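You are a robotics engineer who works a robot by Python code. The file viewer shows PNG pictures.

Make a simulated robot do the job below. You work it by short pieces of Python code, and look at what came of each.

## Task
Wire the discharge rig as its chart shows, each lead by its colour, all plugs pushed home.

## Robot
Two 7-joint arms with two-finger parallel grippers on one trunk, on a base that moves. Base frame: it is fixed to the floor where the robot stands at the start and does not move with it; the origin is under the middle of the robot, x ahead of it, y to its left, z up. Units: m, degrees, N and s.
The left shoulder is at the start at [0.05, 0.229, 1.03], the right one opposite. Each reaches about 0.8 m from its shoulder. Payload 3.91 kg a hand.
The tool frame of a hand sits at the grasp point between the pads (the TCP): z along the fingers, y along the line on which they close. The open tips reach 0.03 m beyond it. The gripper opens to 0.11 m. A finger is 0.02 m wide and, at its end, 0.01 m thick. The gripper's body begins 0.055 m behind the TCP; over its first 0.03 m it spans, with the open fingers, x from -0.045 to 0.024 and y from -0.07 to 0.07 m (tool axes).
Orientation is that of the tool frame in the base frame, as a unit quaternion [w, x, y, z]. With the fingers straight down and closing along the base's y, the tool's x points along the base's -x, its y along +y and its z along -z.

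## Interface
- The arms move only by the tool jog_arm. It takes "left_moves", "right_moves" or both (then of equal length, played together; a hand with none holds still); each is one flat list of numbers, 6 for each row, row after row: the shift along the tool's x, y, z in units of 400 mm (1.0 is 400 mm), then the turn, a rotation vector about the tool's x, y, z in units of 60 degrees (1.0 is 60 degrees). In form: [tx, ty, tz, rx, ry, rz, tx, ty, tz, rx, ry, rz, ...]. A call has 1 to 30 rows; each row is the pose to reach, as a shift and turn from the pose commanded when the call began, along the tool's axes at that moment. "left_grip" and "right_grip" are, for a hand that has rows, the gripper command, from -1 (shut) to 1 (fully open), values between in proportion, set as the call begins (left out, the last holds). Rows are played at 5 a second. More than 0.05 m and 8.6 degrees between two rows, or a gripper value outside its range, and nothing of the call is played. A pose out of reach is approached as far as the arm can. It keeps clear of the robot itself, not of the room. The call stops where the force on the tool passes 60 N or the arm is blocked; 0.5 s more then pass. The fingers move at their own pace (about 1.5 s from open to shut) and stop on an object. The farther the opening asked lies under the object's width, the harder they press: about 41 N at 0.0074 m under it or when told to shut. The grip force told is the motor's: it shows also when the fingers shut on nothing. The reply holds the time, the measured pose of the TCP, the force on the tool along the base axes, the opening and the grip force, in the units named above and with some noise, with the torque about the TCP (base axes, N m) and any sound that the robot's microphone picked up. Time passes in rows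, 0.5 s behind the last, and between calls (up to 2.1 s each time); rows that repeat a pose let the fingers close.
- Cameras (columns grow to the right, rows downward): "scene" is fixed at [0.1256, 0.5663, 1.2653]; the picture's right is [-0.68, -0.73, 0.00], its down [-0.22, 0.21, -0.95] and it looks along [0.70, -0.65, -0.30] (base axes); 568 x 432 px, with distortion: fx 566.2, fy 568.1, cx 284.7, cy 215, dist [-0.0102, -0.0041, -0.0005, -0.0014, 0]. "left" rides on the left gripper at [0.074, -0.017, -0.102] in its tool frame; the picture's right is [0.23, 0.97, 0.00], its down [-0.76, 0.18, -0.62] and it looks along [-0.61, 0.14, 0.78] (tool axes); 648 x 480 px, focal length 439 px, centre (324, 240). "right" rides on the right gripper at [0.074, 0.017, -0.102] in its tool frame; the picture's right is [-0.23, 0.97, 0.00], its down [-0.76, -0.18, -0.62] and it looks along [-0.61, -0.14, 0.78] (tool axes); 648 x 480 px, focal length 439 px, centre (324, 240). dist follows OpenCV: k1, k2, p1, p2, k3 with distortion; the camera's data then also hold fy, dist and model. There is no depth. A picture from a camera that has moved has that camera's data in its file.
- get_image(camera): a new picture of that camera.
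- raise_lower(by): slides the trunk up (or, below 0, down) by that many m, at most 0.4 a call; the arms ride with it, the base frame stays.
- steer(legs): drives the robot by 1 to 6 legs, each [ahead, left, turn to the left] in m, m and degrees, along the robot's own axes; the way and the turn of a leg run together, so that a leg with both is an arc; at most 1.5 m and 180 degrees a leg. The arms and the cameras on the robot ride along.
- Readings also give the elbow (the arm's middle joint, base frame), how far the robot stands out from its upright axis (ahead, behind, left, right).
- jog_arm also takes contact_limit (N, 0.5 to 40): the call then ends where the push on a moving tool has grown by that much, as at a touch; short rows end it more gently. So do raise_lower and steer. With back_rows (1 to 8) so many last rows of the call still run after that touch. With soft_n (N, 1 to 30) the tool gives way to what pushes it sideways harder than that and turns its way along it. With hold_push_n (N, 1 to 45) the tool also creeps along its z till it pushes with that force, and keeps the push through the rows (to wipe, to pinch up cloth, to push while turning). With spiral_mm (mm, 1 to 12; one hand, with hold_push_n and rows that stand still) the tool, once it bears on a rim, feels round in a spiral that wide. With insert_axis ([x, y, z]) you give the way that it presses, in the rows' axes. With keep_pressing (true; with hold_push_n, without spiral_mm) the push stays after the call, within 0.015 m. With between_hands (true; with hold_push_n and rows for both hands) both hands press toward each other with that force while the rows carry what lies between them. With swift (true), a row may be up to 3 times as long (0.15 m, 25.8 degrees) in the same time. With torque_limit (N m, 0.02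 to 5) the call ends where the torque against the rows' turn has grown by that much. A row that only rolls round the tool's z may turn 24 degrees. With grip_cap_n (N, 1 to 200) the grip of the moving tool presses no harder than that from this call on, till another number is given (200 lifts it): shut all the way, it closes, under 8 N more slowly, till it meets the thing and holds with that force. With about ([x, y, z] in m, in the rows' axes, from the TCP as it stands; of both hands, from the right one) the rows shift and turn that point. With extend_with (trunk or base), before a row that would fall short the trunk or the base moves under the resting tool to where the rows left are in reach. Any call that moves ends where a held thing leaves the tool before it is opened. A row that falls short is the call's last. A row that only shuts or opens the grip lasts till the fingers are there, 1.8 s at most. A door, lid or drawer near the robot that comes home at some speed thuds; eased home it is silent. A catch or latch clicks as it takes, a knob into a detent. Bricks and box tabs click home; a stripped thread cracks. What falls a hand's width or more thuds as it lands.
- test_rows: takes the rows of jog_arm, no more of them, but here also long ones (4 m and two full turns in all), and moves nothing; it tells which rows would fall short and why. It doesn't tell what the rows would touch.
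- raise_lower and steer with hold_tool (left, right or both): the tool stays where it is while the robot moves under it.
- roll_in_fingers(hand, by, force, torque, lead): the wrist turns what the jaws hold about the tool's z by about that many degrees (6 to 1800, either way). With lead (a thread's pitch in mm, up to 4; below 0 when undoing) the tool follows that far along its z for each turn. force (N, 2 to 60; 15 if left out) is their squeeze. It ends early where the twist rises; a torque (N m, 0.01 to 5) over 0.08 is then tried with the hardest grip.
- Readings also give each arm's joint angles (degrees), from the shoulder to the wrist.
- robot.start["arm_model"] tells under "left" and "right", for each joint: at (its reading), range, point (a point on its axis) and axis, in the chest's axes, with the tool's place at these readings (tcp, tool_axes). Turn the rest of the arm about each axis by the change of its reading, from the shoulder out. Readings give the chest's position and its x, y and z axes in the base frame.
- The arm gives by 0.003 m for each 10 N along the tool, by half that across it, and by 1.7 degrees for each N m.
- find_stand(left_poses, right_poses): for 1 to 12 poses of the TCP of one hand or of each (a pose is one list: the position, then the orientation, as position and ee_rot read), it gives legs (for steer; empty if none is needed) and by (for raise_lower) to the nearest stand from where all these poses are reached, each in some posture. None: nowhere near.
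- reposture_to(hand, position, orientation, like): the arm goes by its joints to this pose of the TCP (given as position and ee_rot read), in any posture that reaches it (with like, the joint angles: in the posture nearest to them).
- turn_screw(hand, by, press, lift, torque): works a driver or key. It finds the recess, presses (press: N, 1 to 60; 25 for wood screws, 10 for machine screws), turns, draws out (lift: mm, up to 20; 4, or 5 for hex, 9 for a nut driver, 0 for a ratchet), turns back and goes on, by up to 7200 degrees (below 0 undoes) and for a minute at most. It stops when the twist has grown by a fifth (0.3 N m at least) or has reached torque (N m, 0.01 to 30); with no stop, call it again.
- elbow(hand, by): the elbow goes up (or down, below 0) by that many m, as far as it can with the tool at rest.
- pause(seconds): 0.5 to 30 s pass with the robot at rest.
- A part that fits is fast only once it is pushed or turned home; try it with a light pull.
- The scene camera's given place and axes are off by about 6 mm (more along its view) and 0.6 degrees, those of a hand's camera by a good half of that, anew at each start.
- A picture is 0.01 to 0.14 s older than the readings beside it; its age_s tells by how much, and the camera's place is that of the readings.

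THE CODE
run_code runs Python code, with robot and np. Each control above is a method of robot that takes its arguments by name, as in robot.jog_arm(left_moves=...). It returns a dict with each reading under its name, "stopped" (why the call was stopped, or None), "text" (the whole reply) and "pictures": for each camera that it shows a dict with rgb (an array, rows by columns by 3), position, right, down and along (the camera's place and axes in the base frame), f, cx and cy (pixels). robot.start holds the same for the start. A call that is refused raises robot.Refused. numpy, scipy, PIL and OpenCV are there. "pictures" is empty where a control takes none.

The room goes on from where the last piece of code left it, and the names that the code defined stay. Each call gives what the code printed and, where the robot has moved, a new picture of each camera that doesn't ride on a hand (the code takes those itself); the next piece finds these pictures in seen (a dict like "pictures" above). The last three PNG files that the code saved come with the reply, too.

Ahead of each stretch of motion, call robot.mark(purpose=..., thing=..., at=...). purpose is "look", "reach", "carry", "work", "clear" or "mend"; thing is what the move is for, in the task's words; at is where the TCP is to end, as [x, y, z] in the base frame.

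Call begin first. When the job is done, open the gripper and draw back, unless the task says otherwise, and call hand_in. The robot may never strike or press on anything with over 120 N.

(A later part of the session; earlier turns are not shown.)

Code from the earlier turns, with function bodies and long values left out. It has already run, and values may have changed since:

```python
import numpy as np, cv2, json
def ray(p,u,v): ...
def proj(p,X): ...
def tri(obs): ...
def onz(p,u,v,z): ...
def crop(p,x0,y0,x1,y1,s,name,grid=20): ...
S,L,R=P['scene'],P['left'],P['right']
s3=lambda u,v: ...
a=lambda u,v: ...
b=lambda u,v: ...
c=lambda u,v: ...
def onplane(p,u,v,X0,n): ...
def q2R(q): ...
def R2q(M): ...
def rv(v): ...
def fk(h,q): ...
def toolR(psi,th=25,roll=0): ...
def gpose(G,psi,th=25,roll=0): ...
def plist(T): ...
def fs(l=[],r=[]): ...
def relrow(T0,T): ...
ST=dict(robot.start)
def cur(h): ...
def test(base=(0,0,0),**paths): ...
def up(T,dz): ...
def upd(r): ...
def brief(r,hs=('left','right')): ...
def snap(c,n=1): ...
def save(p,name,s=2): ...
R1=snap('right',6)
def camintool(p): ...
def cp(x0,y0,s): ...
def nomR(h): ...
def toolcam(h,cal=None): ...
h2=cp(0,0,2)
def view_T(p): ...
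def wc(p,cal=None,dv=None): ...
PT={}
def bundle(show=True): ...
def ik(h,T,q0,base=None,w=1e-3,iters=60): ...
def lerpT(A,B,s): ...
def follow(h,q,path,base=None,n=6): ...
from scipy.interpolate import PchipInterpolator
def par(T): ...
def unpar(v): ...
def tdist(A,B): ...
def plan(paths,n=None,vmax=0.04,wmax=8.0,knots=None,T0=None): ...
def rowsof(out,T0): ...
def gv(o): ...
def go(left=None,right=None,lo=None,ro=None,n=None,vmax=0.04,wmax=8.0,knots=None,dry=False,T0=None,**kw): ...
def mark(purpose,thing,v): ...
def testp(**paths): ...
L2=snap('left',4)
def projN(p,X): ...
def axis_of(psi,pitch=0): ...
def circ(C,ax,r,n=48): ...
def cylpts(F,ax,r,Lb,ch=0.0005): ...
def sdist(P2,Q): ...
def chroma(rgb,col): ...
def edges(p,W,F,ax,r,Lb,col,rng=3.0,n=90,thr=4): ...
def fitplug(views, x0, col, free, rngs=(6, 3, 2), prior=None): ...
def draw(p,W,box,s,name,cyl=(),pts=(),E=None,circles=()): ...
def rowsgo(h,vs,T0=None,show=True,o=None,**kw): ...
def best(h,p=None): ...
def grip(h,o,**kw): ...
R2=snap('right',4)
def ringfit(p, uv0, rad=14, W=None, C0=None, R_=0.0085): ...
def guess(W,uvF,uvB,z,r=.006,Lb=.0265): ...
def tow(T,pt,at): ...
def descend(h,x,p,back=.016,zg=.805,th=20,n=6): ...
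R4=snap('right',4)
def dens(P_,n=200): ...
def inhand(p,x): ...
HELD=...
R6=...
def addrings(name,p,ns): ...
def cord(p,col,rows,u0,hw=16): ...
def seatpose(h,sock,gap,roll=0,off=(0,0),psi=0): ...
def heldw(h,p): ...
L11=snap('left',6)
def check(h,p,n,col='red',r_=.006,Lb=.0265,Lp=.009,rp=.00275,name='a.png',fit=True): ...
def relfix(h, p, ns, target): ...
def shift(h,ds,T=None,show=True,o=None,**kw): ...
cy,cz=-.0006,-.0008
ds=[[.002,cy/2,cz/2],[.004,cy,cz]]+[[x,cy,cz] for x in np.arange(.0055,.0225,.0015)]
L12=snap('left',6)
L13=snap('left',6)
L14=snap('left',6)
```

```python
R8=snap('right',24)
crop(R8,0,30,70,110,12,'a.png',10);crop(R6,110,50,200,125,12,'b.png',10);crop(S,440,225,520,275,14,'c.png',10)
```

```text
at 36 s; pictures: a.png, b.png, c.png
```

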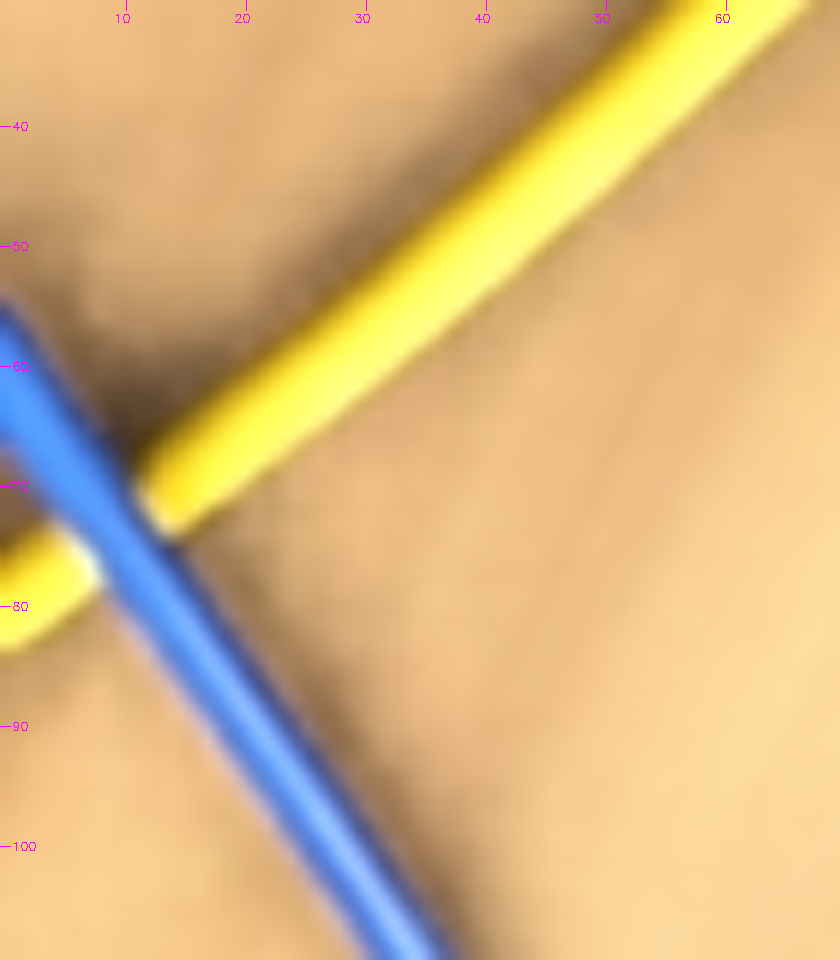

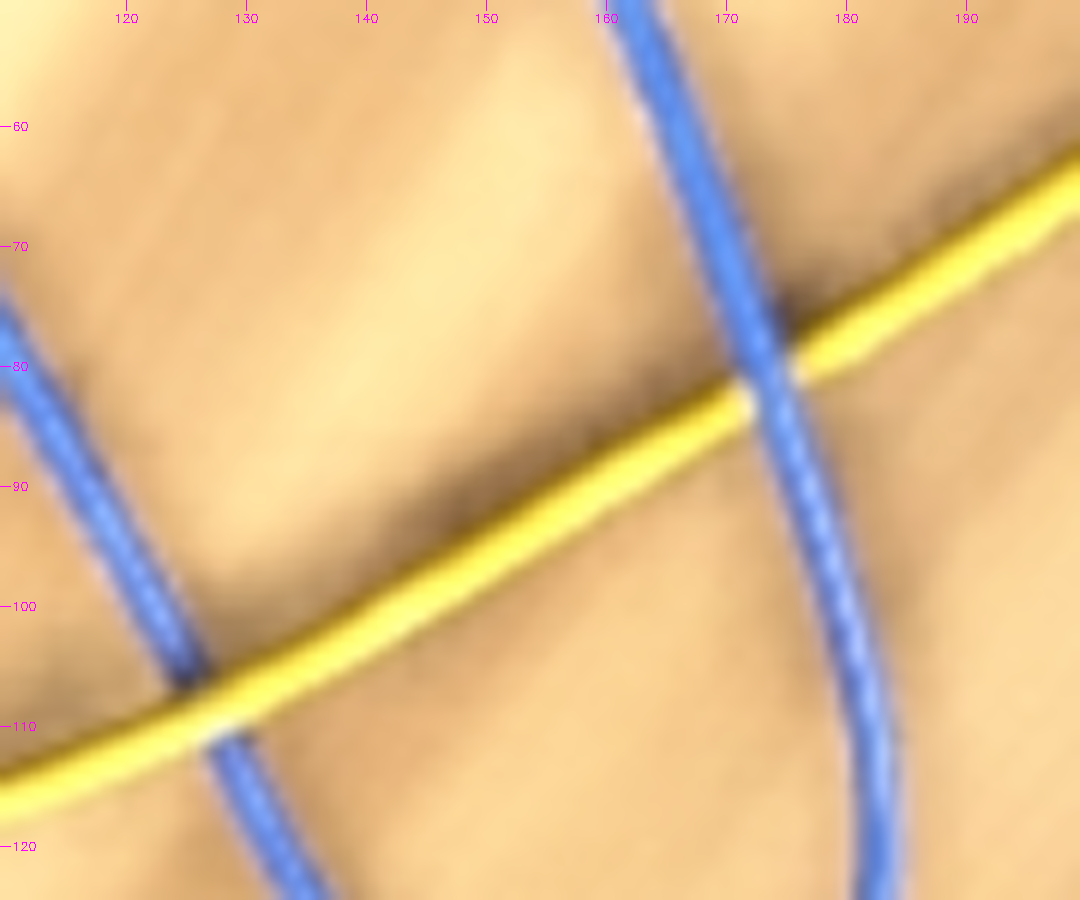

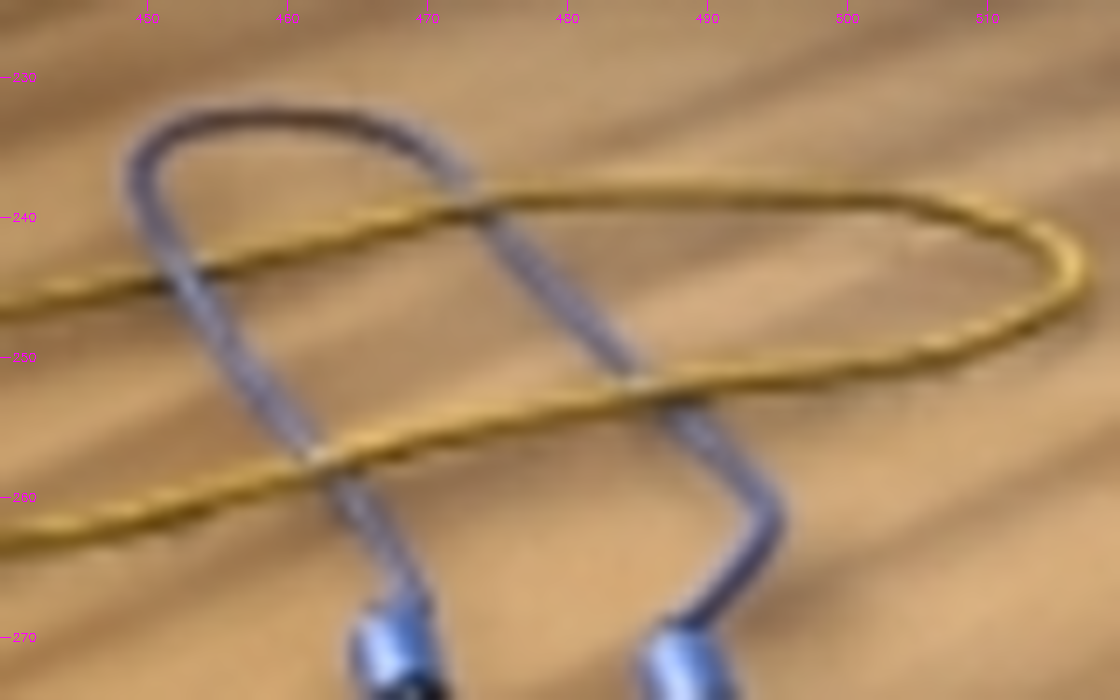

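```python
zz=par(view_T(R4))[2]+.002
x,e,E=fitplug([(R4,wc(R4))],[.6361,.0684,zz,-133.6,0,.006,.0265],'red',[0,1,3,5,6],rngs=(4,3,2));print(x,e,inhand(R4,x))
x[:3]+=axis_of(x[3])*(.0265-x[6])/2
pt,at=inhand(R4,x);at[1]=0;HELD['right']=(pt,at/np.linalg.norm(at));print(HELD['right'])
v=par(cur('left'))
robot.mark(purpose='clear',thing='red lead, plug in CELLS',at=[float(u) for u in unpar(v+[-.012,0,.06,0,0,0])[0]])
r=shift('left',[[.001,0,0],[.001,0,0],[.001,0,0],[0,0,.008],[-.004,0,.028],[-.012,0,.06]],o=.030)
L15=snap('left',4);save(L15,'a.png')
g=seatpose('right',PT['POWER'],.017);print(g)
mark('carry','red lead, plug to the cell clamp POWER socket',g)
r=go(left=[[.90,-.03,.96,0,20,0],[.80,.08,1.03,15,20,0],[.69,.20,1.04,45,20,0]],right=[[.795,-.34,.95,-25,20,0],[.84,-.28,.885,-10,20,0],[.91,-.212,.842,0,20,0],g],vmax=.022)
if r:
    R9=snap('right',6);check('right',R9,'POWER',name='b.png');relfix('right',R9,['HEAT'],'');save(R9,'c.png')
```

```text
[   0.6371    0.0693    0.8079 -134.0623    0.        0.0061    0.0263] 0.1273202777974234 (array([-0.0139,  0.0002,  0.031 ]), array([-0.9381, -0.0073,  0.3462]))
(array([-0.0141,  0.0002,  0.0311]), array([-0.9382,  0.    ,  0.3462]))
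t=39.1 stopped=None
 left p=[0.9197, -0.0444, 0.9183] F=[-0.7, 0.8, 0.1] T=[-0.01, 0.02, -0.02] open=0.0299 grip=0.0 q=[107.3, -1.8, -106.8, 59.5, 96.3, -74.6, 61.2] elbow=[0.6802, 0.1998, 1.1185]
 >> left joints allow a turn about the tool's z of: [230.0, -110.0]
  G [ 0.9292 -0.0443  0.892   0.1327 19.9231 -0.093 ]
[ 0.9273 -0.1995  0.8348 -0.     20.2544 -0.    ]
t=43.8 stopped=None
 left p=[0.6834, 0.1921, 1.0701] F=[-0.3, 0.0, -0.1] T=[0.02, -0.04, -0.02] open=0.0299 grip=0.2 q=[144.1, 43.3, -106.0, 119.4, 116.1, -100.6, 114.6] elbow=[0.526, 0.4236, 1.2246]
 right p=[0.9178, -0.1998, 0.8616] F=[-0.4, 0.1, -1.6] T=[0.01, 0.02, -0.03] open=0.0108 grip=41.0 q=[106.0, 36.2, -112.9, 86.7, -92.2, 64.2, -128.5] elbow=[0.6367, -0.4, 1.0956]
 >> left joints allow a turn about the tool's z of: [290.0, -70.0]
 >> right joints allow a turn about the tool's z of: [300.0, -40.0]
  G left [ 0.6901  0.1988  1.0438 45.2612 19.8306  0.0306] aim [ 0.69  0.2   1.04 45.   20.    0.  ]
  G right [ 0.9276 -0.1998  0.8354 -0.1128 20.5072 -0.0204] aim [ 0.9273 -0.1995  0.8348 -0.     20.2544 -0.    ]
plug front [ 0.9425 -0.1993  0.8377] axis [ 1.     -0.0006  0.0043] socket [ 0.9586 -0.1992  0.8368]
ring [ 0.9586 -0.1991  0.8371] (np.float64(0.008158897493324845), 18, 0.14621976214486665)
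miss y,z mm [ 0.16 -0.64] gap 16.1
HEAT [0.   0.31 0.23] r 8.32 60
at 44 s; pictures: scene, a.png, b.png, c.png
```

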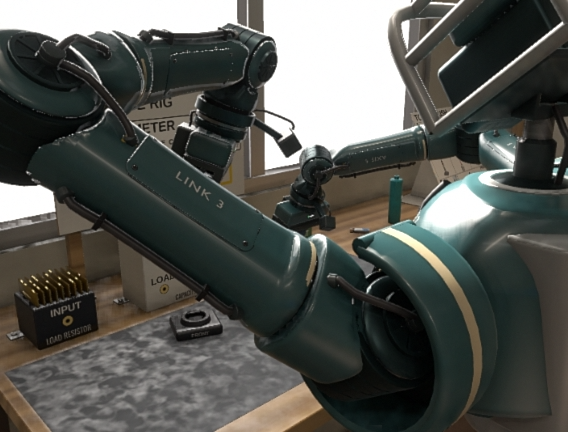

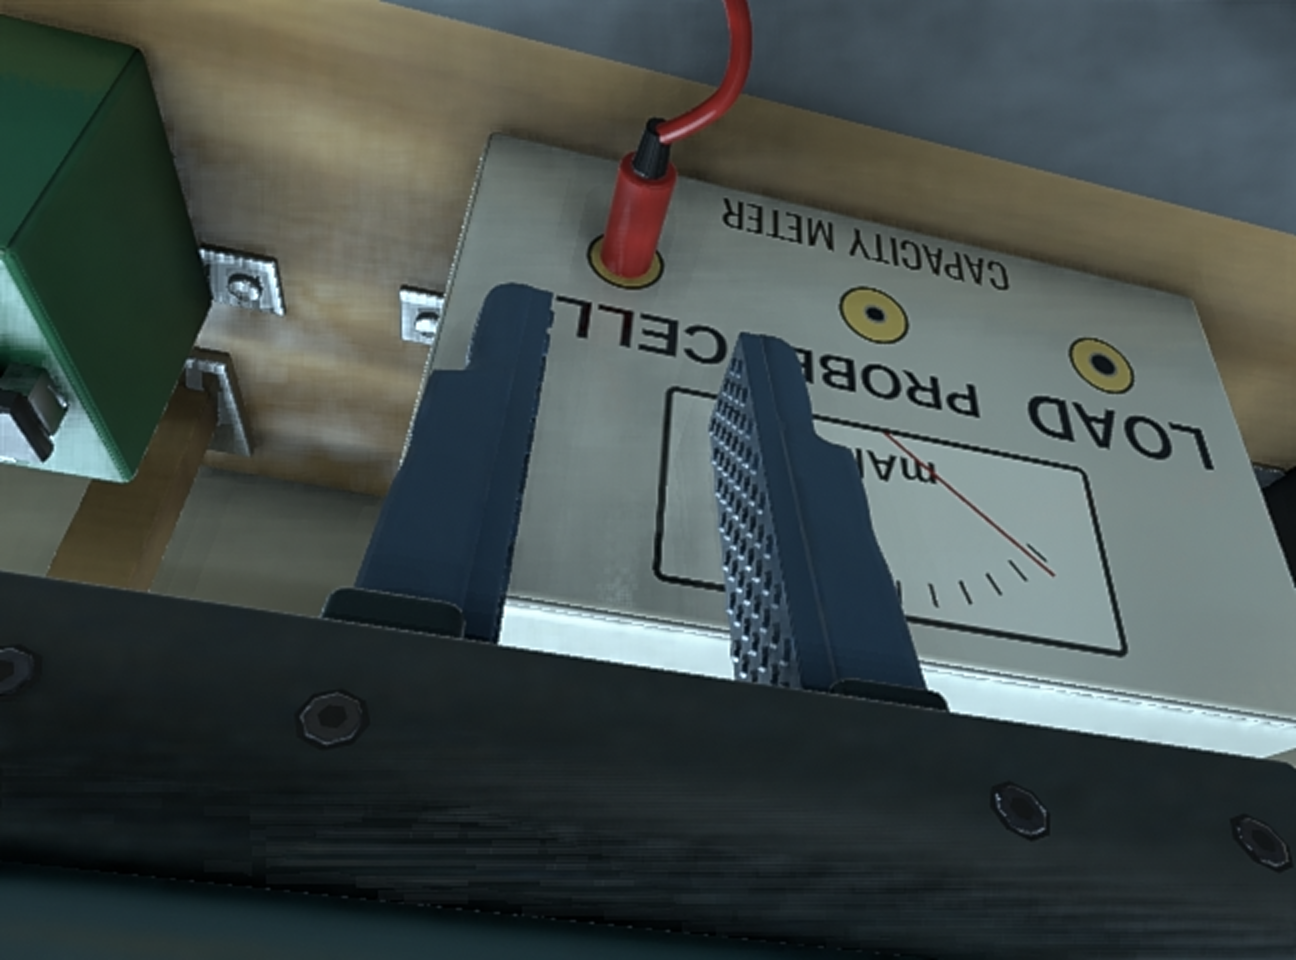

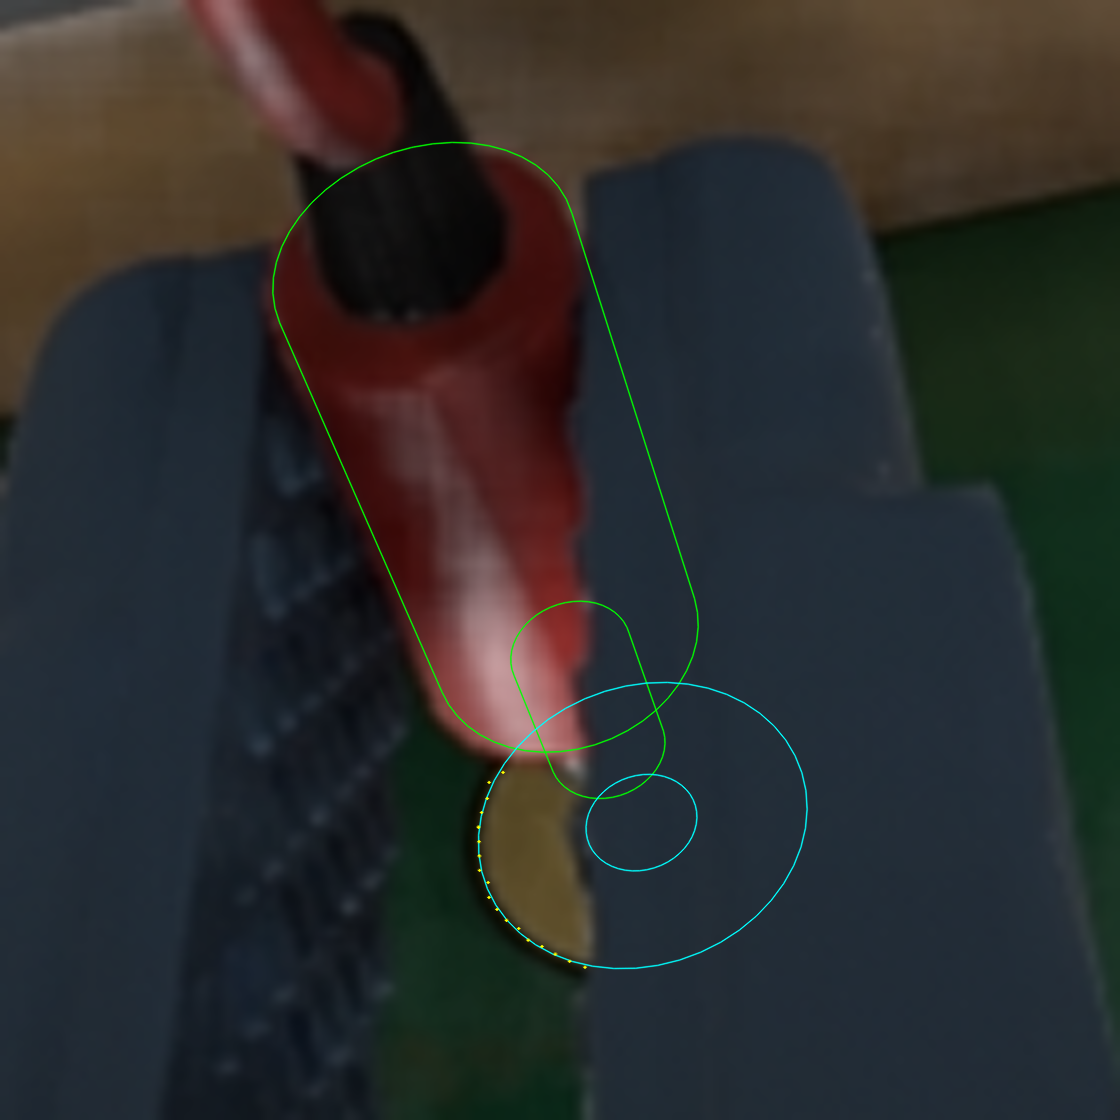

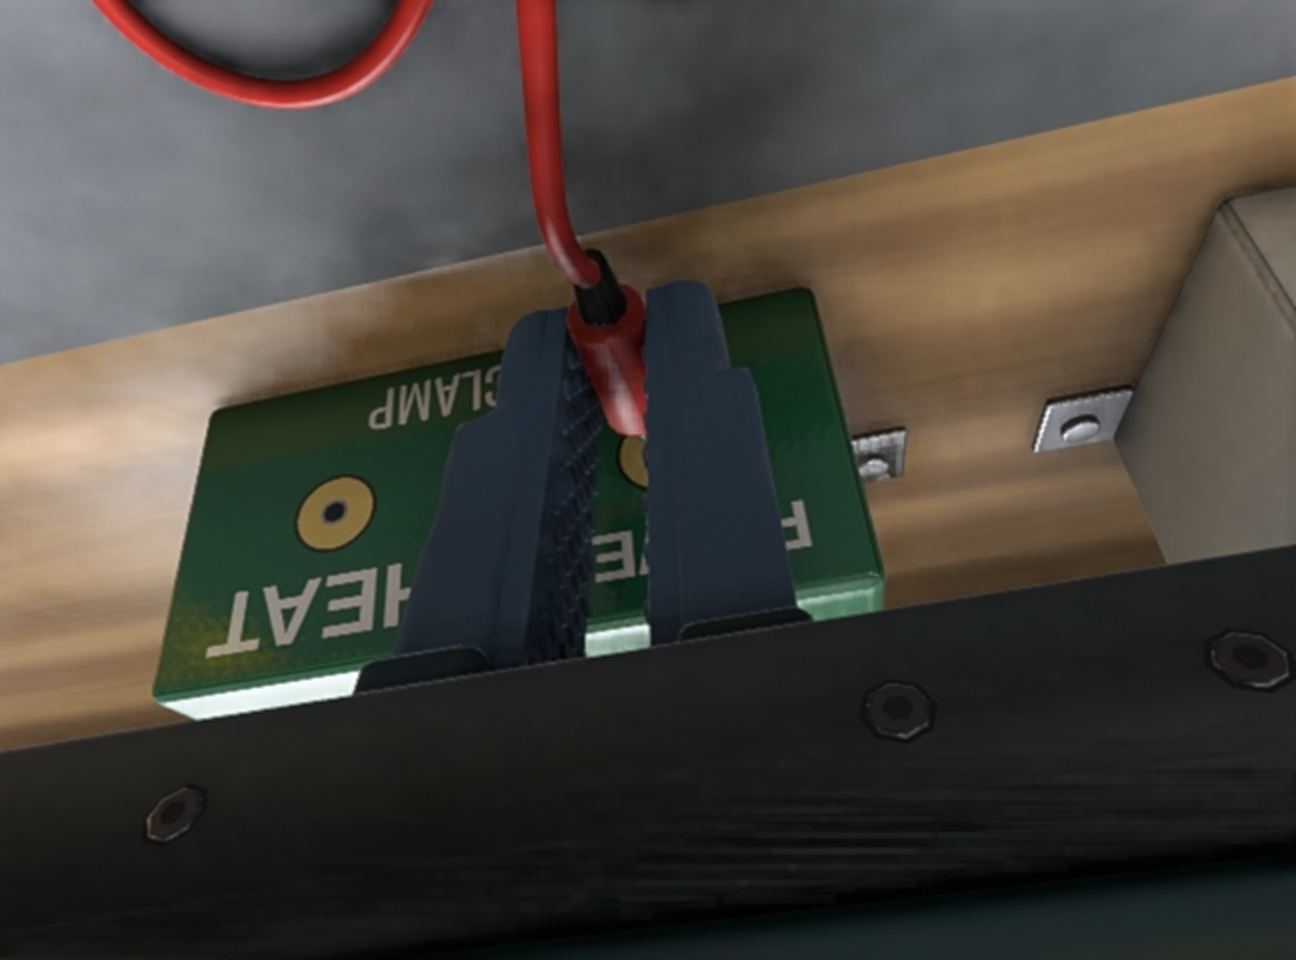

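```python
def push(h,cy,cz,gap,over=.005,lim=20,step=.0015):
    xs=list(np.arange(.0055,gap+over-step/2,step))+[gap+over]
    return shift(h,[[.002,cy/2,cz/2],[.004,cy,cz]]+[[x,cy,cz] for x in xs],contact_limit=lim)
mark('work','red lead, plug into the cell clamp POWER socket',seatpose('right',PT['POWER'],0))
r=push('right',.0004,-.0007,.0165)
R10=snap('right',6);check('right',R10,'POWER');relfix('right',R10,['HEAT'],'')
```

```text
t=46.8 stopped=None
 right p=[0.9342, -0.1979, 0.8609] F=[-13.0, 0.4, 0.0] T=[0.03, 0.31, -0.02] open=0.0108 grip=41.2 q=[104.5, 33.6, -111.9, 80.6, -90.2, 64.8, -132.4] elbow=[0.6435, -0.3874, 1.0958]
 >> right joints allow a turn about the tool's z of: [300.0, -40.0]
 >> heard: snap
  G [ 0.9436 -0.1978  0.8345  0.0196 19.6973 -0.1129]
plug front [ 0.9589 -0.1981  0.8374] axis [ 1.      0.0013 -0.0094] socket [ 0.9586 -0.1992  0.8368]
ring [ 0.9586 -0.2004  0.8373] (np.float64(0.006786278597958149), 14, 0.7789768330984543)
miss y,z mm [-2.34 -0.09] gap -0.3
HEAT [0.   1.   0.81] r 8.27 60
at 47 s; pictures: scene, a.png
```

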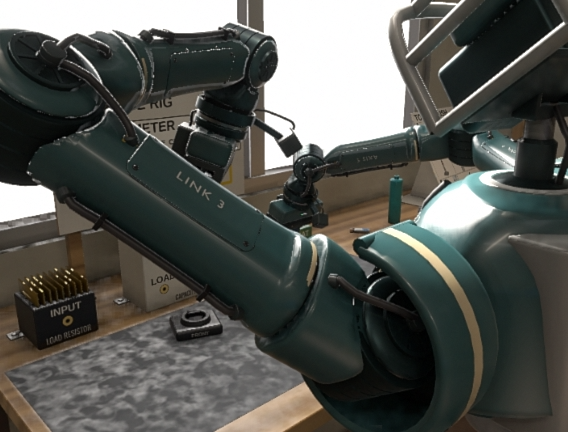

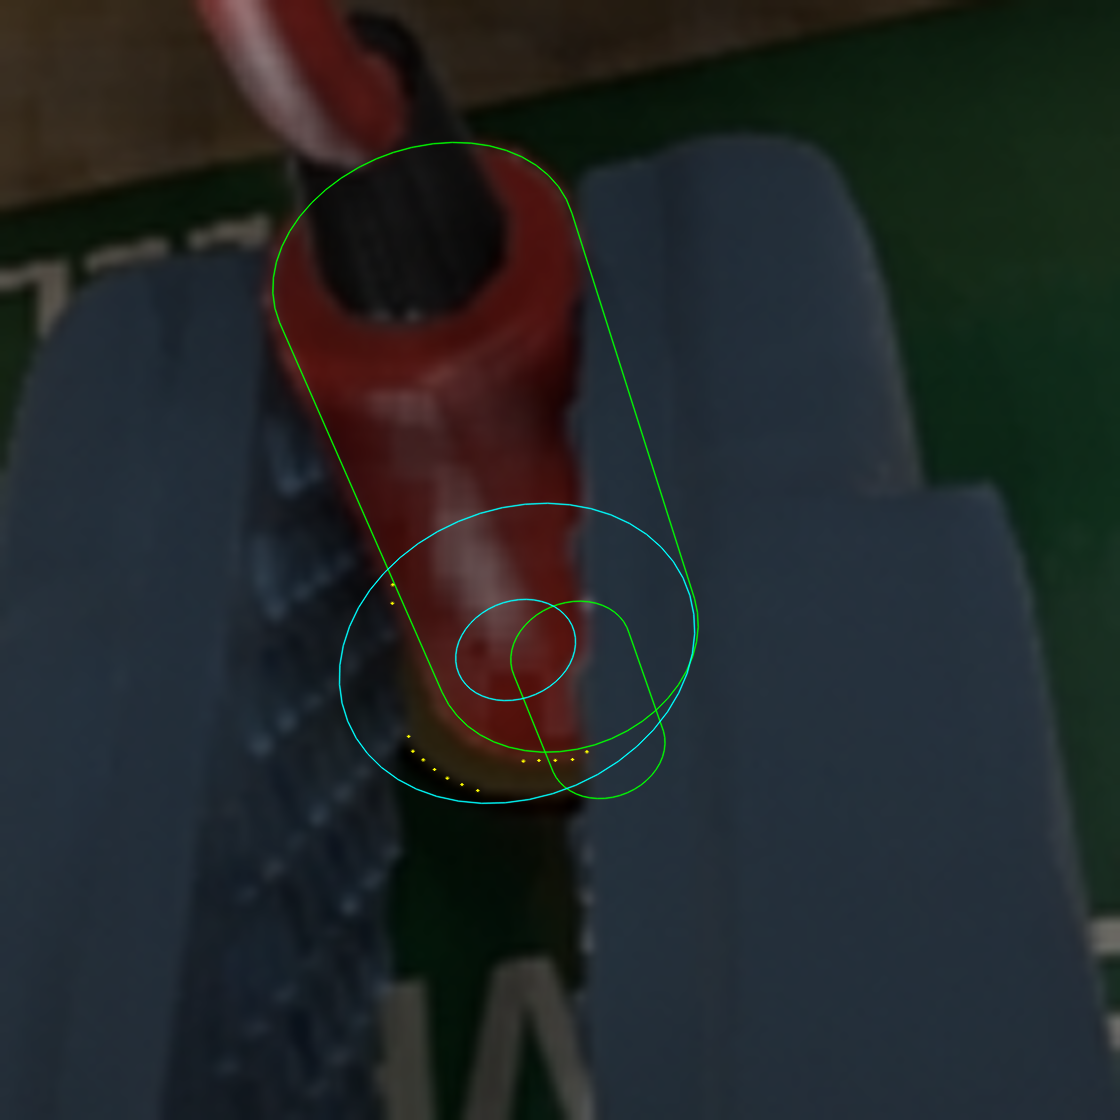

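```python
def tug(h,n):
    d=(-ST[h+'_wrist_force'][0]+2.8)/2780
    p0=snap(h,4)
    r=shift(h,[[-d*.45,0,0],[-d*.85,0,0],[-d,0,0],[-d,0,0]]);p1=snap(h,4)
    if n: print('ref ring moved px',np.array(ringfit(p1,proj(wc(p1),PT[n]),C0=PT[n])[0])-ringfit(p0,proj(wc(p0),PT[n]),C0=PT[n])[0])
    return p1
R11=tug('right','HEAT');check('right',R11,'POWER',fit=False)
W=wc(R6)
for nm,u in dict(c2=(174,81),c3=(127,108),c4=(81,32),bap=(163,141),yap=(27,93),yb=(70,123)).items(): print(nm,onz(W,*u,.803))
for nm,u in dict(grey=h2(487,325),brush=h2(216,428),batt=h2(748,254),yring=h2(0,340)).items(): print(nm,onz(W,*u,.803))
WS=wc(S)
for nm,q in dict(teal=(565,432),grey=(735,465),yring=(1460,490),rring=(1433,542)).items(): print(nm,onz(WS,*b(*q),.801))
W=wc(R2);print('c1',onz(W,*h2(692,585),.803),'b2 bend',onz(W,*h2(585,600),.803))
xb1,e,_=fitplug([(R2,wc(R2))],guess(wc(R2),h2(599,522),h2(624,541),.807),'blue',[0,1,3]);print(xb1,e)
xb2,e,_=fitplug([(R2,wc(R2))],guess(wc(R2),h2(545,549),h2(570,565),.807),'blue',[0,1,3]);print(xb2,e)
xy1,e,_=fitplug([(R1,wc(R1)),(R2,wc(R2))],[.8359,-.3681,.8065,74.3,0,.005,.0268],'yellow',[0,1,2,3,5,6]);print(xy1,e)
xy2,e,_=fitplug([(R1,wc(R1))],[.7962,-.3572,.8065,74.3,0,.005,.0268],'yellow',[0,1,3,5,6]);print(xy2,e)
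```

```text
t=47.8 stopped=None
 right p=[0.9338, -0.198, 0.8605] F=[1.8, 2.1, 0.0] T=[0.06, 0.01, 0.01] open=0.0108 grip=41.3 q=[104.7, 34.3, -112.1, 81.9, -91.2, 64.1, -131.3] elbow=[0.6387, -0.3886, 1.0933]
 >> right joints allow a turn about the tool's z of: [300.0, -40.0]
  G [ 0.9436 -0.1979  0.8343  0.1536 20.5075 -0.2051]
ref ring moved px [0.0168 0.3909]
plug front [ 0.9587 -0.1975  0.8365] axis [1.     0.002  0.0038] socket [ 0.9586 -0.1992  0.8368]
miss y,z mm [-1.74  0.34] gap -0.2
c2 [ 0.7742 -0.5928  0.803 ]
c3 [ 0.7513 -0.6563  0.803 ]
c4 [ 0.6847 -0.5955  0.803 ]
bap [ 0.8035 -0.6792  0.803 ]
yap [ 0.6657 -0.6986  0.803 ]
yb [ 0.7116 -0.7148  0.803 ]
grey [ 0.8998 -0.6532  0.803 ]
brush [ 0.8065 -0.861   0.803 ]
batt [ 0.9895 -0.5056  0.803 ]
yring [ 0.6707 -0.8436  0.803 ]
teal [ 0.9784 -0.6404  0.801 ]
grey [ 0.8999 -0.6563  0.801 ]
yring [ 0.6687 -0.8544  0.801 ]
rring [ 0.6482 -0.7804  0.801 ]
c1 [ 0.7096 -0.5284  0.803 ] b2 bend [ 0.6361 -0.5445  0.803 ]
[  0.6447  -0.4444   0.807  127.5375   0.       0.006    0.0265] 0.21852472099939746
[  0.612   -0.4699   0.807  127.3952   0.       0.006    0.0265] 0.19830668506739357
[ 0.8323 -0.3677  0.8098 76.3364  0.      0.0032  0.0236] 0.21898827012942235
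[ 0.7943 -0.3574  0.8065 75.2017  0.      0.003   0.0256] 0.20086893749055434
at 48 s; pictures: scene, a.png
```

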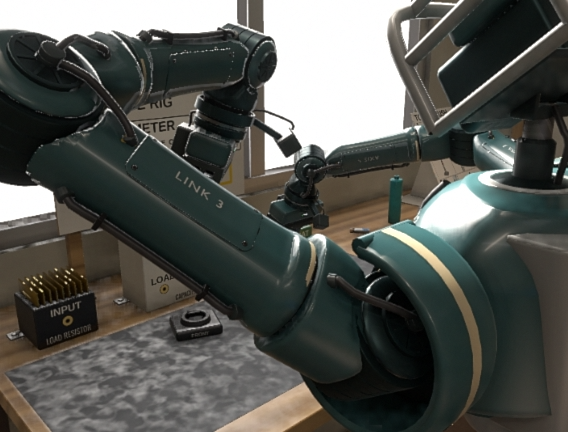

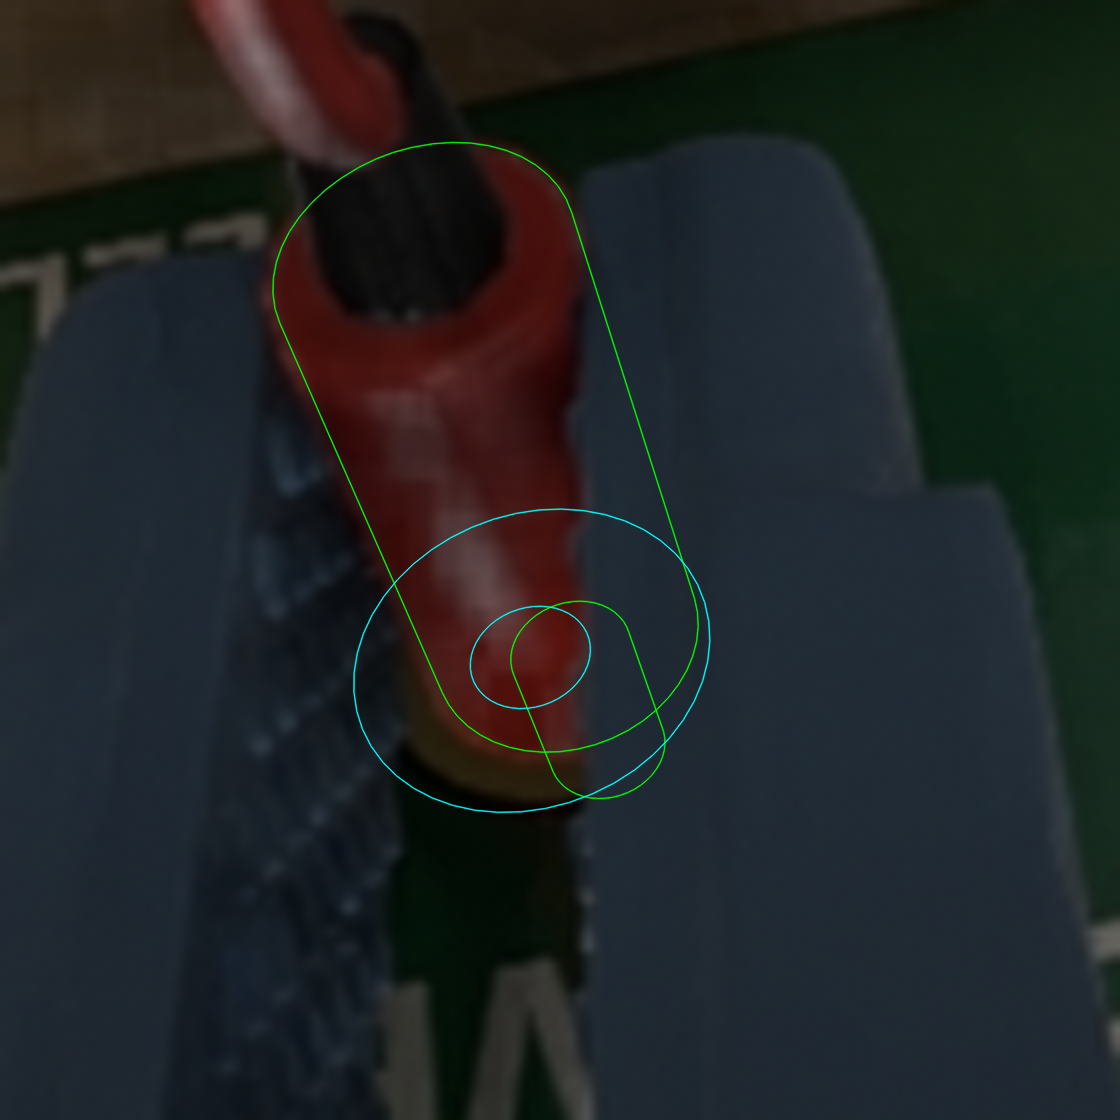

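```python
def release(h,thing,then=None,n=12):
    v=par(cur(h));e=v+[-.012,0,.06,0,0,0] if then is None else np.array(then[-1],float)
    mark('clear',thing,e)
    T0=cur(h);f=ST[h+'_wrist_force'][0];dx=max(0,f)/2780
    pre=[v+[dx,0,0,0,0,0]]*3+[v+[0,0,.008,0,0,0],v+[-.004,0,.028,0,0,0],v+[-.012,0,.06,0,0,0]]
    Ts=[unpar(u) for u in pre]
    if then is not None:
        wp=np.array([pre[-1]]+[np.array(w,float) for w in then]);d=[max(a_/.04,b_/8) for a_,b_ in(tdist(unpar(wp[i]),unpar(wp[i+1])) for i in range(len(wp)-1))]
        s=np.r_[0,np.cumsum(d)];N=int(np.ceil(s[-1]*1.15+1.5));w=np.minimum(1,(N-np.arange(N)-.5)/3);u=np.cumsum(w)/w.sum()
        sp=PchipInterpolator(s/s[-1],wp);Ts+=[unpar(sp(x)) for x in u]
    rows=rowsof({h:Ts},{h:T0});tx=robot.test_rows(**rows)['text']
    if 'short' in tx: print(tx);return None
    r=upd(robot.jog_arm(**rows,**{h+'_grip':gv(.030)}));brief(r,[h]);print('  G',par(cur(h)));return r
r=release('right','red lead, plug in POWER',then=[[.88,-.17,.96,0,20,0],[.76,-.12,1.0,0,20,0]])
R12=snap('right',4);save(R12,'a.png')
base=np.array([.35,-.38,ST['chest position'][2]])
Th=unpar(np.array([.788,-.378,.87,75,20,0]))
qs=np.array(ST['right_joint angles'])
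for q0 in ([110,40,-90,80,110,-80,-30],[100,20,-95,80,100,-80,0]):
    q,e,el=ik('right',Th,np.array(q0,float),base);print(q.round(1),e,el)
    for s in np.linspace(0,1,9):
        p,M,pts=fk('right',qs+(q-qs)*s);print('  ',(p+base+.03*M[:,2]).round(3),(pts[3]+base).round(2))
follow('right',q,[unpar(np.array(v,float)) for v in([.79,-.373,.805,75,20,0],[.72,-.55,1.0,75,20,0],[.65,-.80,1.07,75,20,0],[.8,-.6,1.15,20,20,0],[.944,-.267,.834,0,20,0],[.85,-.5,.805,50,20,0],[.75,-.6,1.1,0,20,0])],base)
follow('left',np.array(ST['left_joint angles']),[unpar(np.array(v,float)) for v in([.655,-.457,.87,127,20,0],[.655,-.457,.805,127,20,0],[.78,-.45,.9,90,20,0],[.87,-.50,.805,50,20,0],[.83,-.383,.805,75,20,0],[.85,-.2,1.1,20,20,0],[.944,.017,.834,0,20,20],[.62,-.483,.805,127,20,0])],base)
```

```text
t=51.5 stopped=None
 right p=[0.7515, -0.1202, 1.0269] F=[0.1, 0.1, 0.7] T=[0.0, -0.04, -0.02] open=0.0299 grip=0.1 q=[129.4, 36.9, -101.4, 113.3, -75.5, 84.8, -105.6] elbow=[0.5846, -0.3991, 1.1918]
 >> right joints allow a turn about the tool's z of: [300.0, -60.0]
  G [ 0.761  -0.1204  1.0006 -0.5109 19.9242  0.2593]
[100.3  28.  -94.2 104.8  98.5 -68.3   1.4] 0.0010319099753078281 [ 0.6788 -0.7368  1.0806]
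   [ 0.78  -0.498  0.998] [ 0.6  -0.78  1.19]
   [ 0.723 -0.4    0.991] [ 0.62 -0.77  1.18]
   [ 0.69  -0.319  1.036] [ 0.63 -0.77  1.17]
   [ 0.708 -0.27   1.099] [ 0.64 -0.76  1.16]
   [ 0.771 -0.255  1.134] [ 0.65 -0.76  1.14]
   [ 0.845 -0.269  1.112] [ 0.66 -0.75  1.13]
   [ 0.887 -0.3    1.035] [ 0.67 -0.75  1.11]
   [ 0.867 -0.338  0.938] [ 0.67 -0.74  1.1 ]
   [ 0.788 -0.377  0.868] [ 0.68 -0.74  1.08]
[ 98.   28.1 -91.5 104.8  96.8 -70.4   1.7] 1.0340644605524161e-05 [ 0.6802 -0.7372  1.0704]
   [ 0.78  -0.498  0.998] [ 0.6  -0.78  1.19]
   [ 0.723 -0.398  0.992] [ 0.62 -0.77  1.18]
   [ 0.691 -0.317  1.039] [ 0.63 -0.77  1.17]
   [ 0.709 -0.268  1.103] [ 0.64 -0.76  1.15]
   [ 0.773 -0.255  1.138] [ 0.65 -0.76  1.14]
   [ 0.848 -0.27   1.115] [ 0.66 -0.75  1.12]
   [ 0.889 -0.301  1.037] [ 0.67 -0.75  1.11]
   [ 0.868 -0.338  0.939] [ 0.67 -0.74  1.09]
   [ 0.788 -0.377  0.868] [ 0.68 -0.74  1.07]
[ 0.7875 -0.3823  0.8313] [ 92.  27. -96. 104.  90. -64.   2.] err 0.0 elbow [ 0.69 -0.73  1.04]
[ 0.7175 -0.5593  1.0263] [112.  59. -80. 118. 118. -89. -11.] err 0.0 elbow [ 0.56 -0.87  1.1 ]
[ 0.6475 -0.8093  1.0963] [ 170.   84. -129.   99.  124. -115.  -47.] err 23.6 elbow [ 0.42 -0.92  1.08]
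[ 0.791  -0.6033  1.1763] [ 160.   39. -128.   89.  132.  -86.   18.] err 0.0 elbow [ 0.5  -0.79  1.26]
[ 0.9344 -0.267   0.8603] [ 109.  -21. -133.   44.  123.  -61.   57.] err 0.0 elbow [ 0.67 -0.48  1.11]
[ 0.8438 -0.5073  0.8313] [ 121.   32. -136.  104.  109.  -39.    7.] err 0.0 elbow [ 0.64 -0.76  1.16]
[ 0.7404 -0.6     1.1263] [ 170.   41. -136.  109.  130.  -80.   46.] err 0.0 elbow [ 0.46 -0.8   1.27]
[ 0.6608 -0.4646  0.8963] [ 139.  -23. -136.   83.  164.  -75.  172.] err 74.5 elbow [ 0.59 -0.28  1.23]
[ 0.6608 -0.4646  0.8313] [ 133.  -23. -140.   87.  164.  -64.  172.] err 75.9 elbow [ 0.62 -0.28  1.21]
[ 0.78   -0.4596  0.9263] [ 129.  -22. -130.   64.  142.  -86.  152.] err 48.3 elbow [ 0.63 -0.28  1.2 ]
[ 0.8638 -0.5073  0.8313] [ 87. -23. -90.  42.  69. -97. 114.] err 2.4 elbow [ 0.68 -0.29  1.02]
[ 0.8275 -0.3923  0.8313] [  85.   -0.  -87.   74.   73. -109.  147.] err 0.0 elbow [ 0.71 -0.17  1.  ]
[ 0.841  -0.2033  1.1263] [ 115.   32.  -74.   86.   90. -115.   73.] err 0.0 elbow [ 0.65 -0.    1.15]
[0.9344 0.026  0.8587] [ 79.  60. -72.  69.  98. -72.   9.] err 0.0 elbow [0.57 0.11 1.  ]
[ 0.6258 -0.4906  0.8313] [  79.  -23.  -83.   40.   85. -115.  172.] err 182.7 elbow [ 0.67 -0.29  0.98]
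at 52 s; pictures: scene, a.png
```

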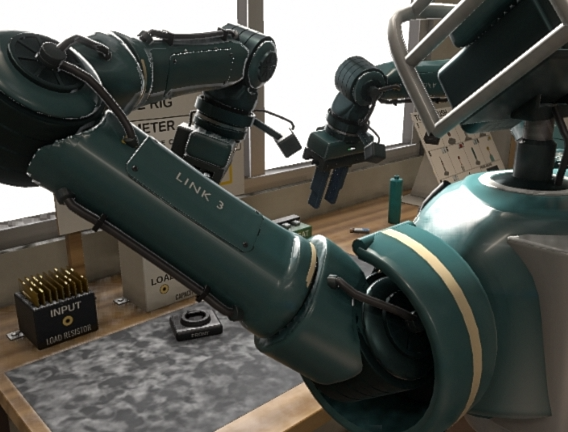

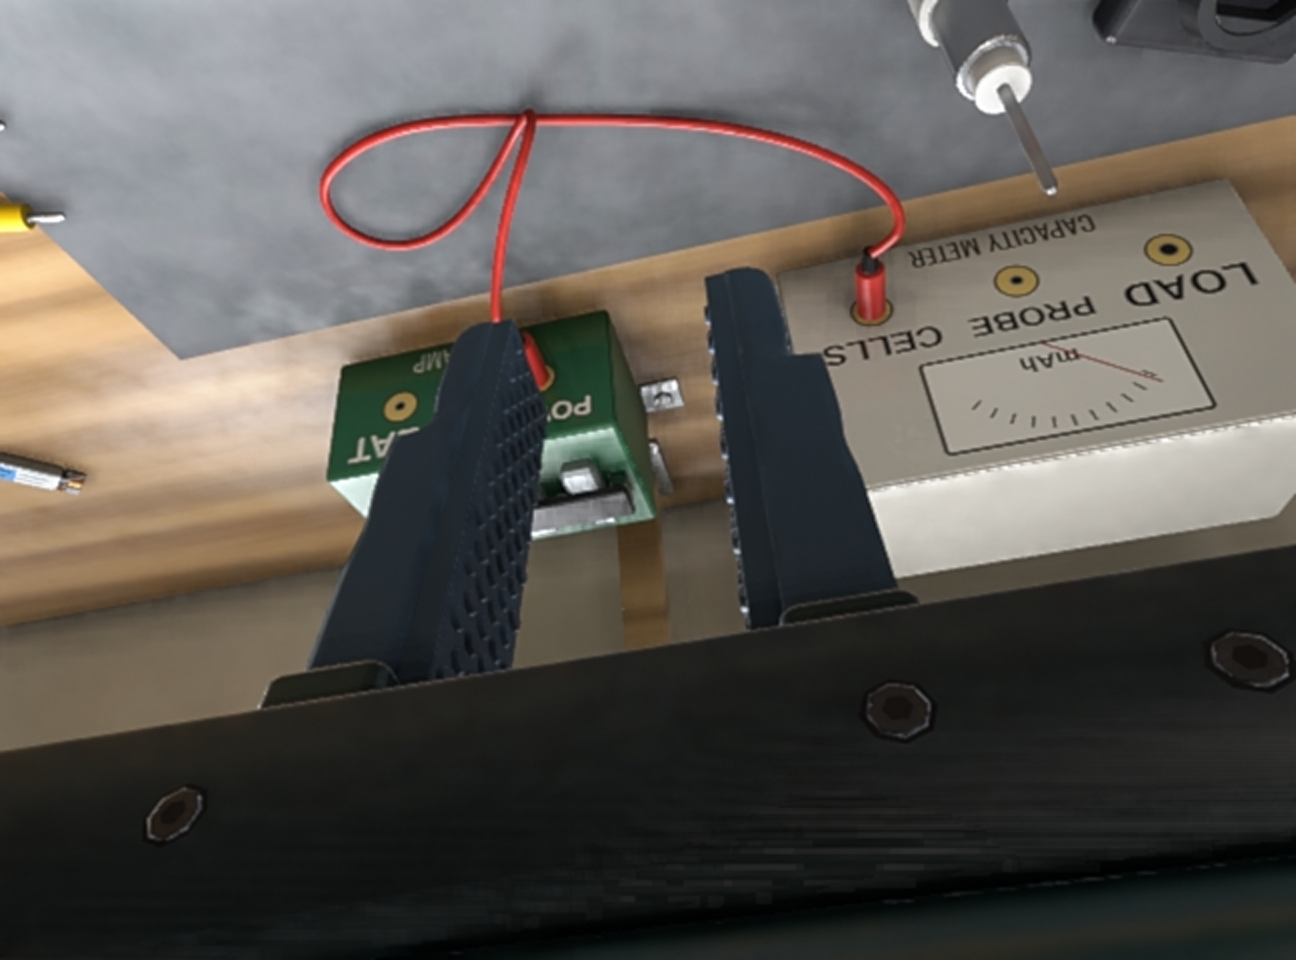

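```python
k=cp(160,160,7);T=view_T(L2);WS=wc(S)
for u in [(865,745),(775,782),(805,562),(715,625),(135,745),(240,785),(175,650),(275,700)]:
    for yy in (0.0,0.015):
        X=onplane(WS,*k(*u),T[0]+yy*T[1][:,1],T[1][:,1]);print(u,(T[1].T@(X-T[0])).round(3),end='  ')
    print()
S12=snap('scene',8);T=view_T(R12)
draw(S12,wc(S12),(290,100,400,220),9,'a.png',pts=[T[0]+T[1]@q for q in np.array([[-.045,0,-.055],[-.045,0,-.085],[-.024,.07,-.055],[.024,.07,-.055],[.024,-.07,-.055],[.074,.0175,-.1025]])])
base=np.array([.37,-.39,ST['chest position'][2]])
Th=unpar(np.array([.788,-.378,.86,75,13,0]))
qR,e,el=ik('right',Th,np.array([100,28,-94,105,98,-68,1.]),base);print(qR)
U=lambda *w:[unpar(np.array(v,float)) for v in w]
follow('right',qR,U([.79,-.373,.805,75,13,0],[.76,-.48,1.0,65,13,0],[.72,-.70,1.10,45,13,0],[.8,-.5,1.15,10,13,0],[.87,-.38,1.0,0,13,-10],[.944,-.267,.834,0,13,-15],[.72,-.4,.95,70,13,0],[.622,-.483,.805,127,15,0],[.7,-.55,1.1,0,15,0]),base)
follow('left',np.array(ST['left_joint angles']),U([.655,-.457,.87,-53,13,0],[.655,-.457,.805,-53,13,0],[.78,-.45,.9,-80,13,0],[.875,-.45,.805,-110,13,0],[.84,-.40,.9,-20,13,0],[.83,-.383,.805,75,13,0],[.85,-.2,1.1,20,13,0],[.944,.017,.834,0,13,0],[.875,-.45,.805,70,15,0],[.8,-.25,1.0,20,15,0]),base)
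```

```text
(865, 745) [-0.043  0.    -0.057]  (865, 745) [-0.041  0.015 -0.051]  
(775, 782) [-0.022 -0.    -0.055]  (775, 782) [-0.02   0.015 -0.05 ]  
(805, 562) [-0.045  0.    -0.099]  (805, 562) [-0.043  0.015 -0.094]  
(715, 625) [-0.023 -0.    -0.092]  (715, 625) [-0.02   0.015 -0.087]  
(135, 745) [ 0.1    0.    -0.108]  (135, 745) [ 0.105  0.015 -0.104]  
(240, 785) [ 0.083  0.    -0.093]  (240, 785) [ 0.088  0.015 -0.088]  
(175, 650) [ 0.084 -0.    -0.125]  (175, 650) [ 0.089  0.015 -0.121]  
(275, 700) [ 0.069 -0.    -0.108]  (275, 700) [ 0.073  0.015 -0.103]  
[101.9082  22.2381 -96.0499 104.0696  98.9576 -72.9897   6.1334]
[ 0.7884 -0.3791  0.8323] [  97.   21. -100.  103.   93.  -68.    7.] err 0.0 elbow [ 0.72 -0.71  1.06]
[ 0.7573 -0.4857  1.0273] [117.  40. -87. 111. 115. -88.   9.] err 0.0 elbow [ 0.64 -0.8   1.15]
[ 0.7155 -0.7045  1.1273] [ 130.   68.  -82.  105.  120. -115.    4.] err 0.0 elbow [ 0.52 -0.9   1.12]
[ 0.7938 -0.5011  1.1773] [ 134.   28.  -89.   84.  118. -106.   51.] err 0.0 elbow [ 0.62 -0.75  1.23]
[ 0.8637 -0.3847  1.0269] [118.  16. -96.  83. 109. -81.  68.] err 0.0 elbow [ 0.69 -0.68  1.17]
[ 0.9377 -0.2741  0.8604] [  98.   -6. -103.   55.  100.  -64.   62.] err 0.0 elbow [ 0.72 -0.57  1.07]
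[ 0.7178 -0.4059  0.9773] [114.  28. -89. 116. 110. -79.  19.] err 0.0 elbow [ 0.68 -0.75  1.15]
[ 0.6264 -0.4888  0.832 ] [ 94.  46. -98. 139.  97. -72. -36.] err 0.0 elbow [ 0.65 -0.83  1.05]
[ 0.6928 -0.55    1.127 ] [ 142.   45.  -91.  114.  125. -102.   73.] err 0.0 elbow [ 0.56 -0.82  1.22]
[ 0.6512 -0.452   0.8973] [115.   8. -98. 122.  98. -67.  60.] err 0.0 elbow [ 0.7  -0.14  1.16]
[ 0.6512 -0.452   0.8323] [ 109.    5. -106.  122.   86.  -62.   65.] err 0.0 elbow [ 0.72 -0.15  1.13]
[ 0.7789 -0.4438  0.9273] [108.  14. -95.  97. 106. -74.   2.] err 0.0 elbow [ 0.71 -0.11  1.12]
[ 0.8772 -0.4441  0.8323] [ 93.   5. -97.  67. 105. -76. -51.] err 0.0 elbow [ 0.73 -0.15  1.04]
[ 0.8341 -0.3978  0.9273] [ 114.   15. -104.   95.  101.  -74.   58.] err 0.0 elbow [ 0.7  -0.1   1.15]
[ 0.8284 -0.3891  0.8323] [ 110.    2. -118.   84.  107.  -78.  150.] err 0.0 elbow [ 0.72 -0.17  1.13]
[ 0.8441 -0.2022  1.1273] [ 134.   34. -101.   84.  112. -103.   69.] err 0.0 elbow [ 0.62 -0.    1.21]
[0.9377 0.017  0.8613] [ 106.   56. -112.   75.   97.  -71.   18.] err 0.0 elbow [0.6  0.09 1.08]
[ 0.8725 -0.4568  0.832 ] [  99.  -12. -109.   57.   99.  -89.  137.] err 0.0 elbow [ 0.72 -0.24  1.07]
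[ 0.7932 -0.2525  1.027 ] [122.  37. -94. 109. 104. -96.  91.] err 0.0 elbow [0.64 0.01 1.17]
at 52 s; pictures: a.png
```

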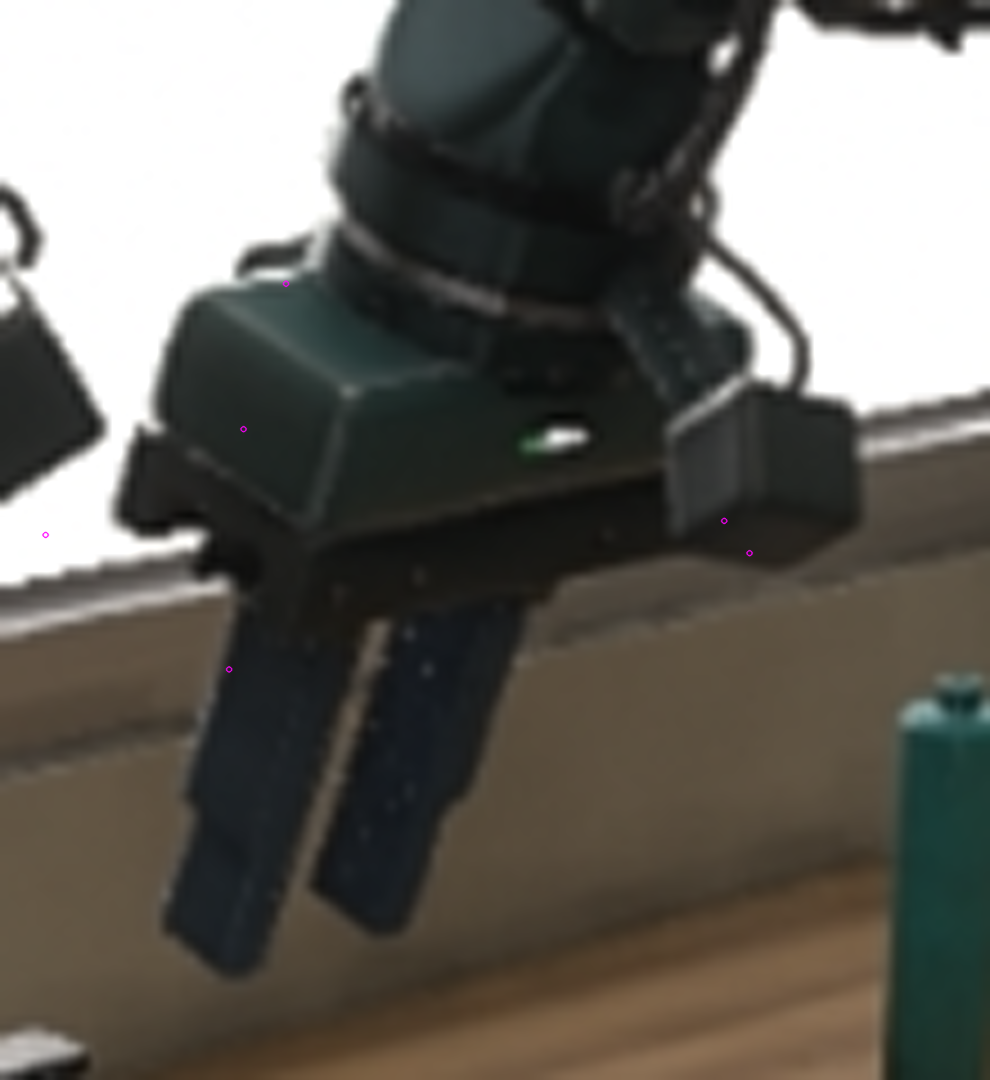

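```python
robot.mark(purpose='reach',thing='yellow lead, first plug',at=[0.787,-0.385,0.887])
r=go(left=[[.64,.26,1.0,-53,15,0]])
if r:
    r=upd(robot.steer(legs=[[0.04,-0.39,0]]));brief(r);print(r['robot x, y, heading'],r['chest position'],r['chest axes'])
    L16=snap('left',4);R13=snap('right',4);save(L16,'a.png');save(R13,'b.png')
```

```text
t=55.0 stopped=None
 left p=[0.637, 0.2658, 1.0259] F=[0.4, 0.5, -0.1] T=[0.0, 0.03, -0.02] open=0.0299 grip=0.1 q=[130.1, 78.1, -91.9, 129.5, 120.7, -97.4, 4.3] elbow=[0.448, 0.529, 1.087]
 >> left joints allow a turn about the tool's z of: [180.0, -170.0]
  G left [  0.6413   0.2599   0.9989 -53.252   15.1149   0.139 ] aim [  0.64   0.26   1.   -53.    15.     0.  ]
t=59.0 stopped=None
 left p=[0.6758, -0.1182, 1.0268] F=[0.3, 0.7, -0.2] T=[-0.02, -0.01, 0.0] open=0.0299 grip=0.1 q=[130.1, 78.1, -91.9, 129.6, 120.7, -97.4, 4.4] elbow=[0.4875, 0.1458, 1.0861]
 right p=[0.7916, -0.5039, 1.028] F=[0.2, 1.1, -0.3] T=[-0.03, 0.02, 0.03] open=0.0299 grip=0.2 q=[129.3, 36.9, -101.4, 113.3, -75.5, 84.8, -105.7] elbow=[0.6246, -0.7827, 1.1914]
[0.3694, -0.3832, -0.3] [0.3719, -0.3834, 1.0335] [[1.0, -0.003, -0.0001], [0.003, 1.0, -0.0002], [0.0001, 0.0002, 1.0]]
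at 59 s; pictures: scene, a.png, b.png
```

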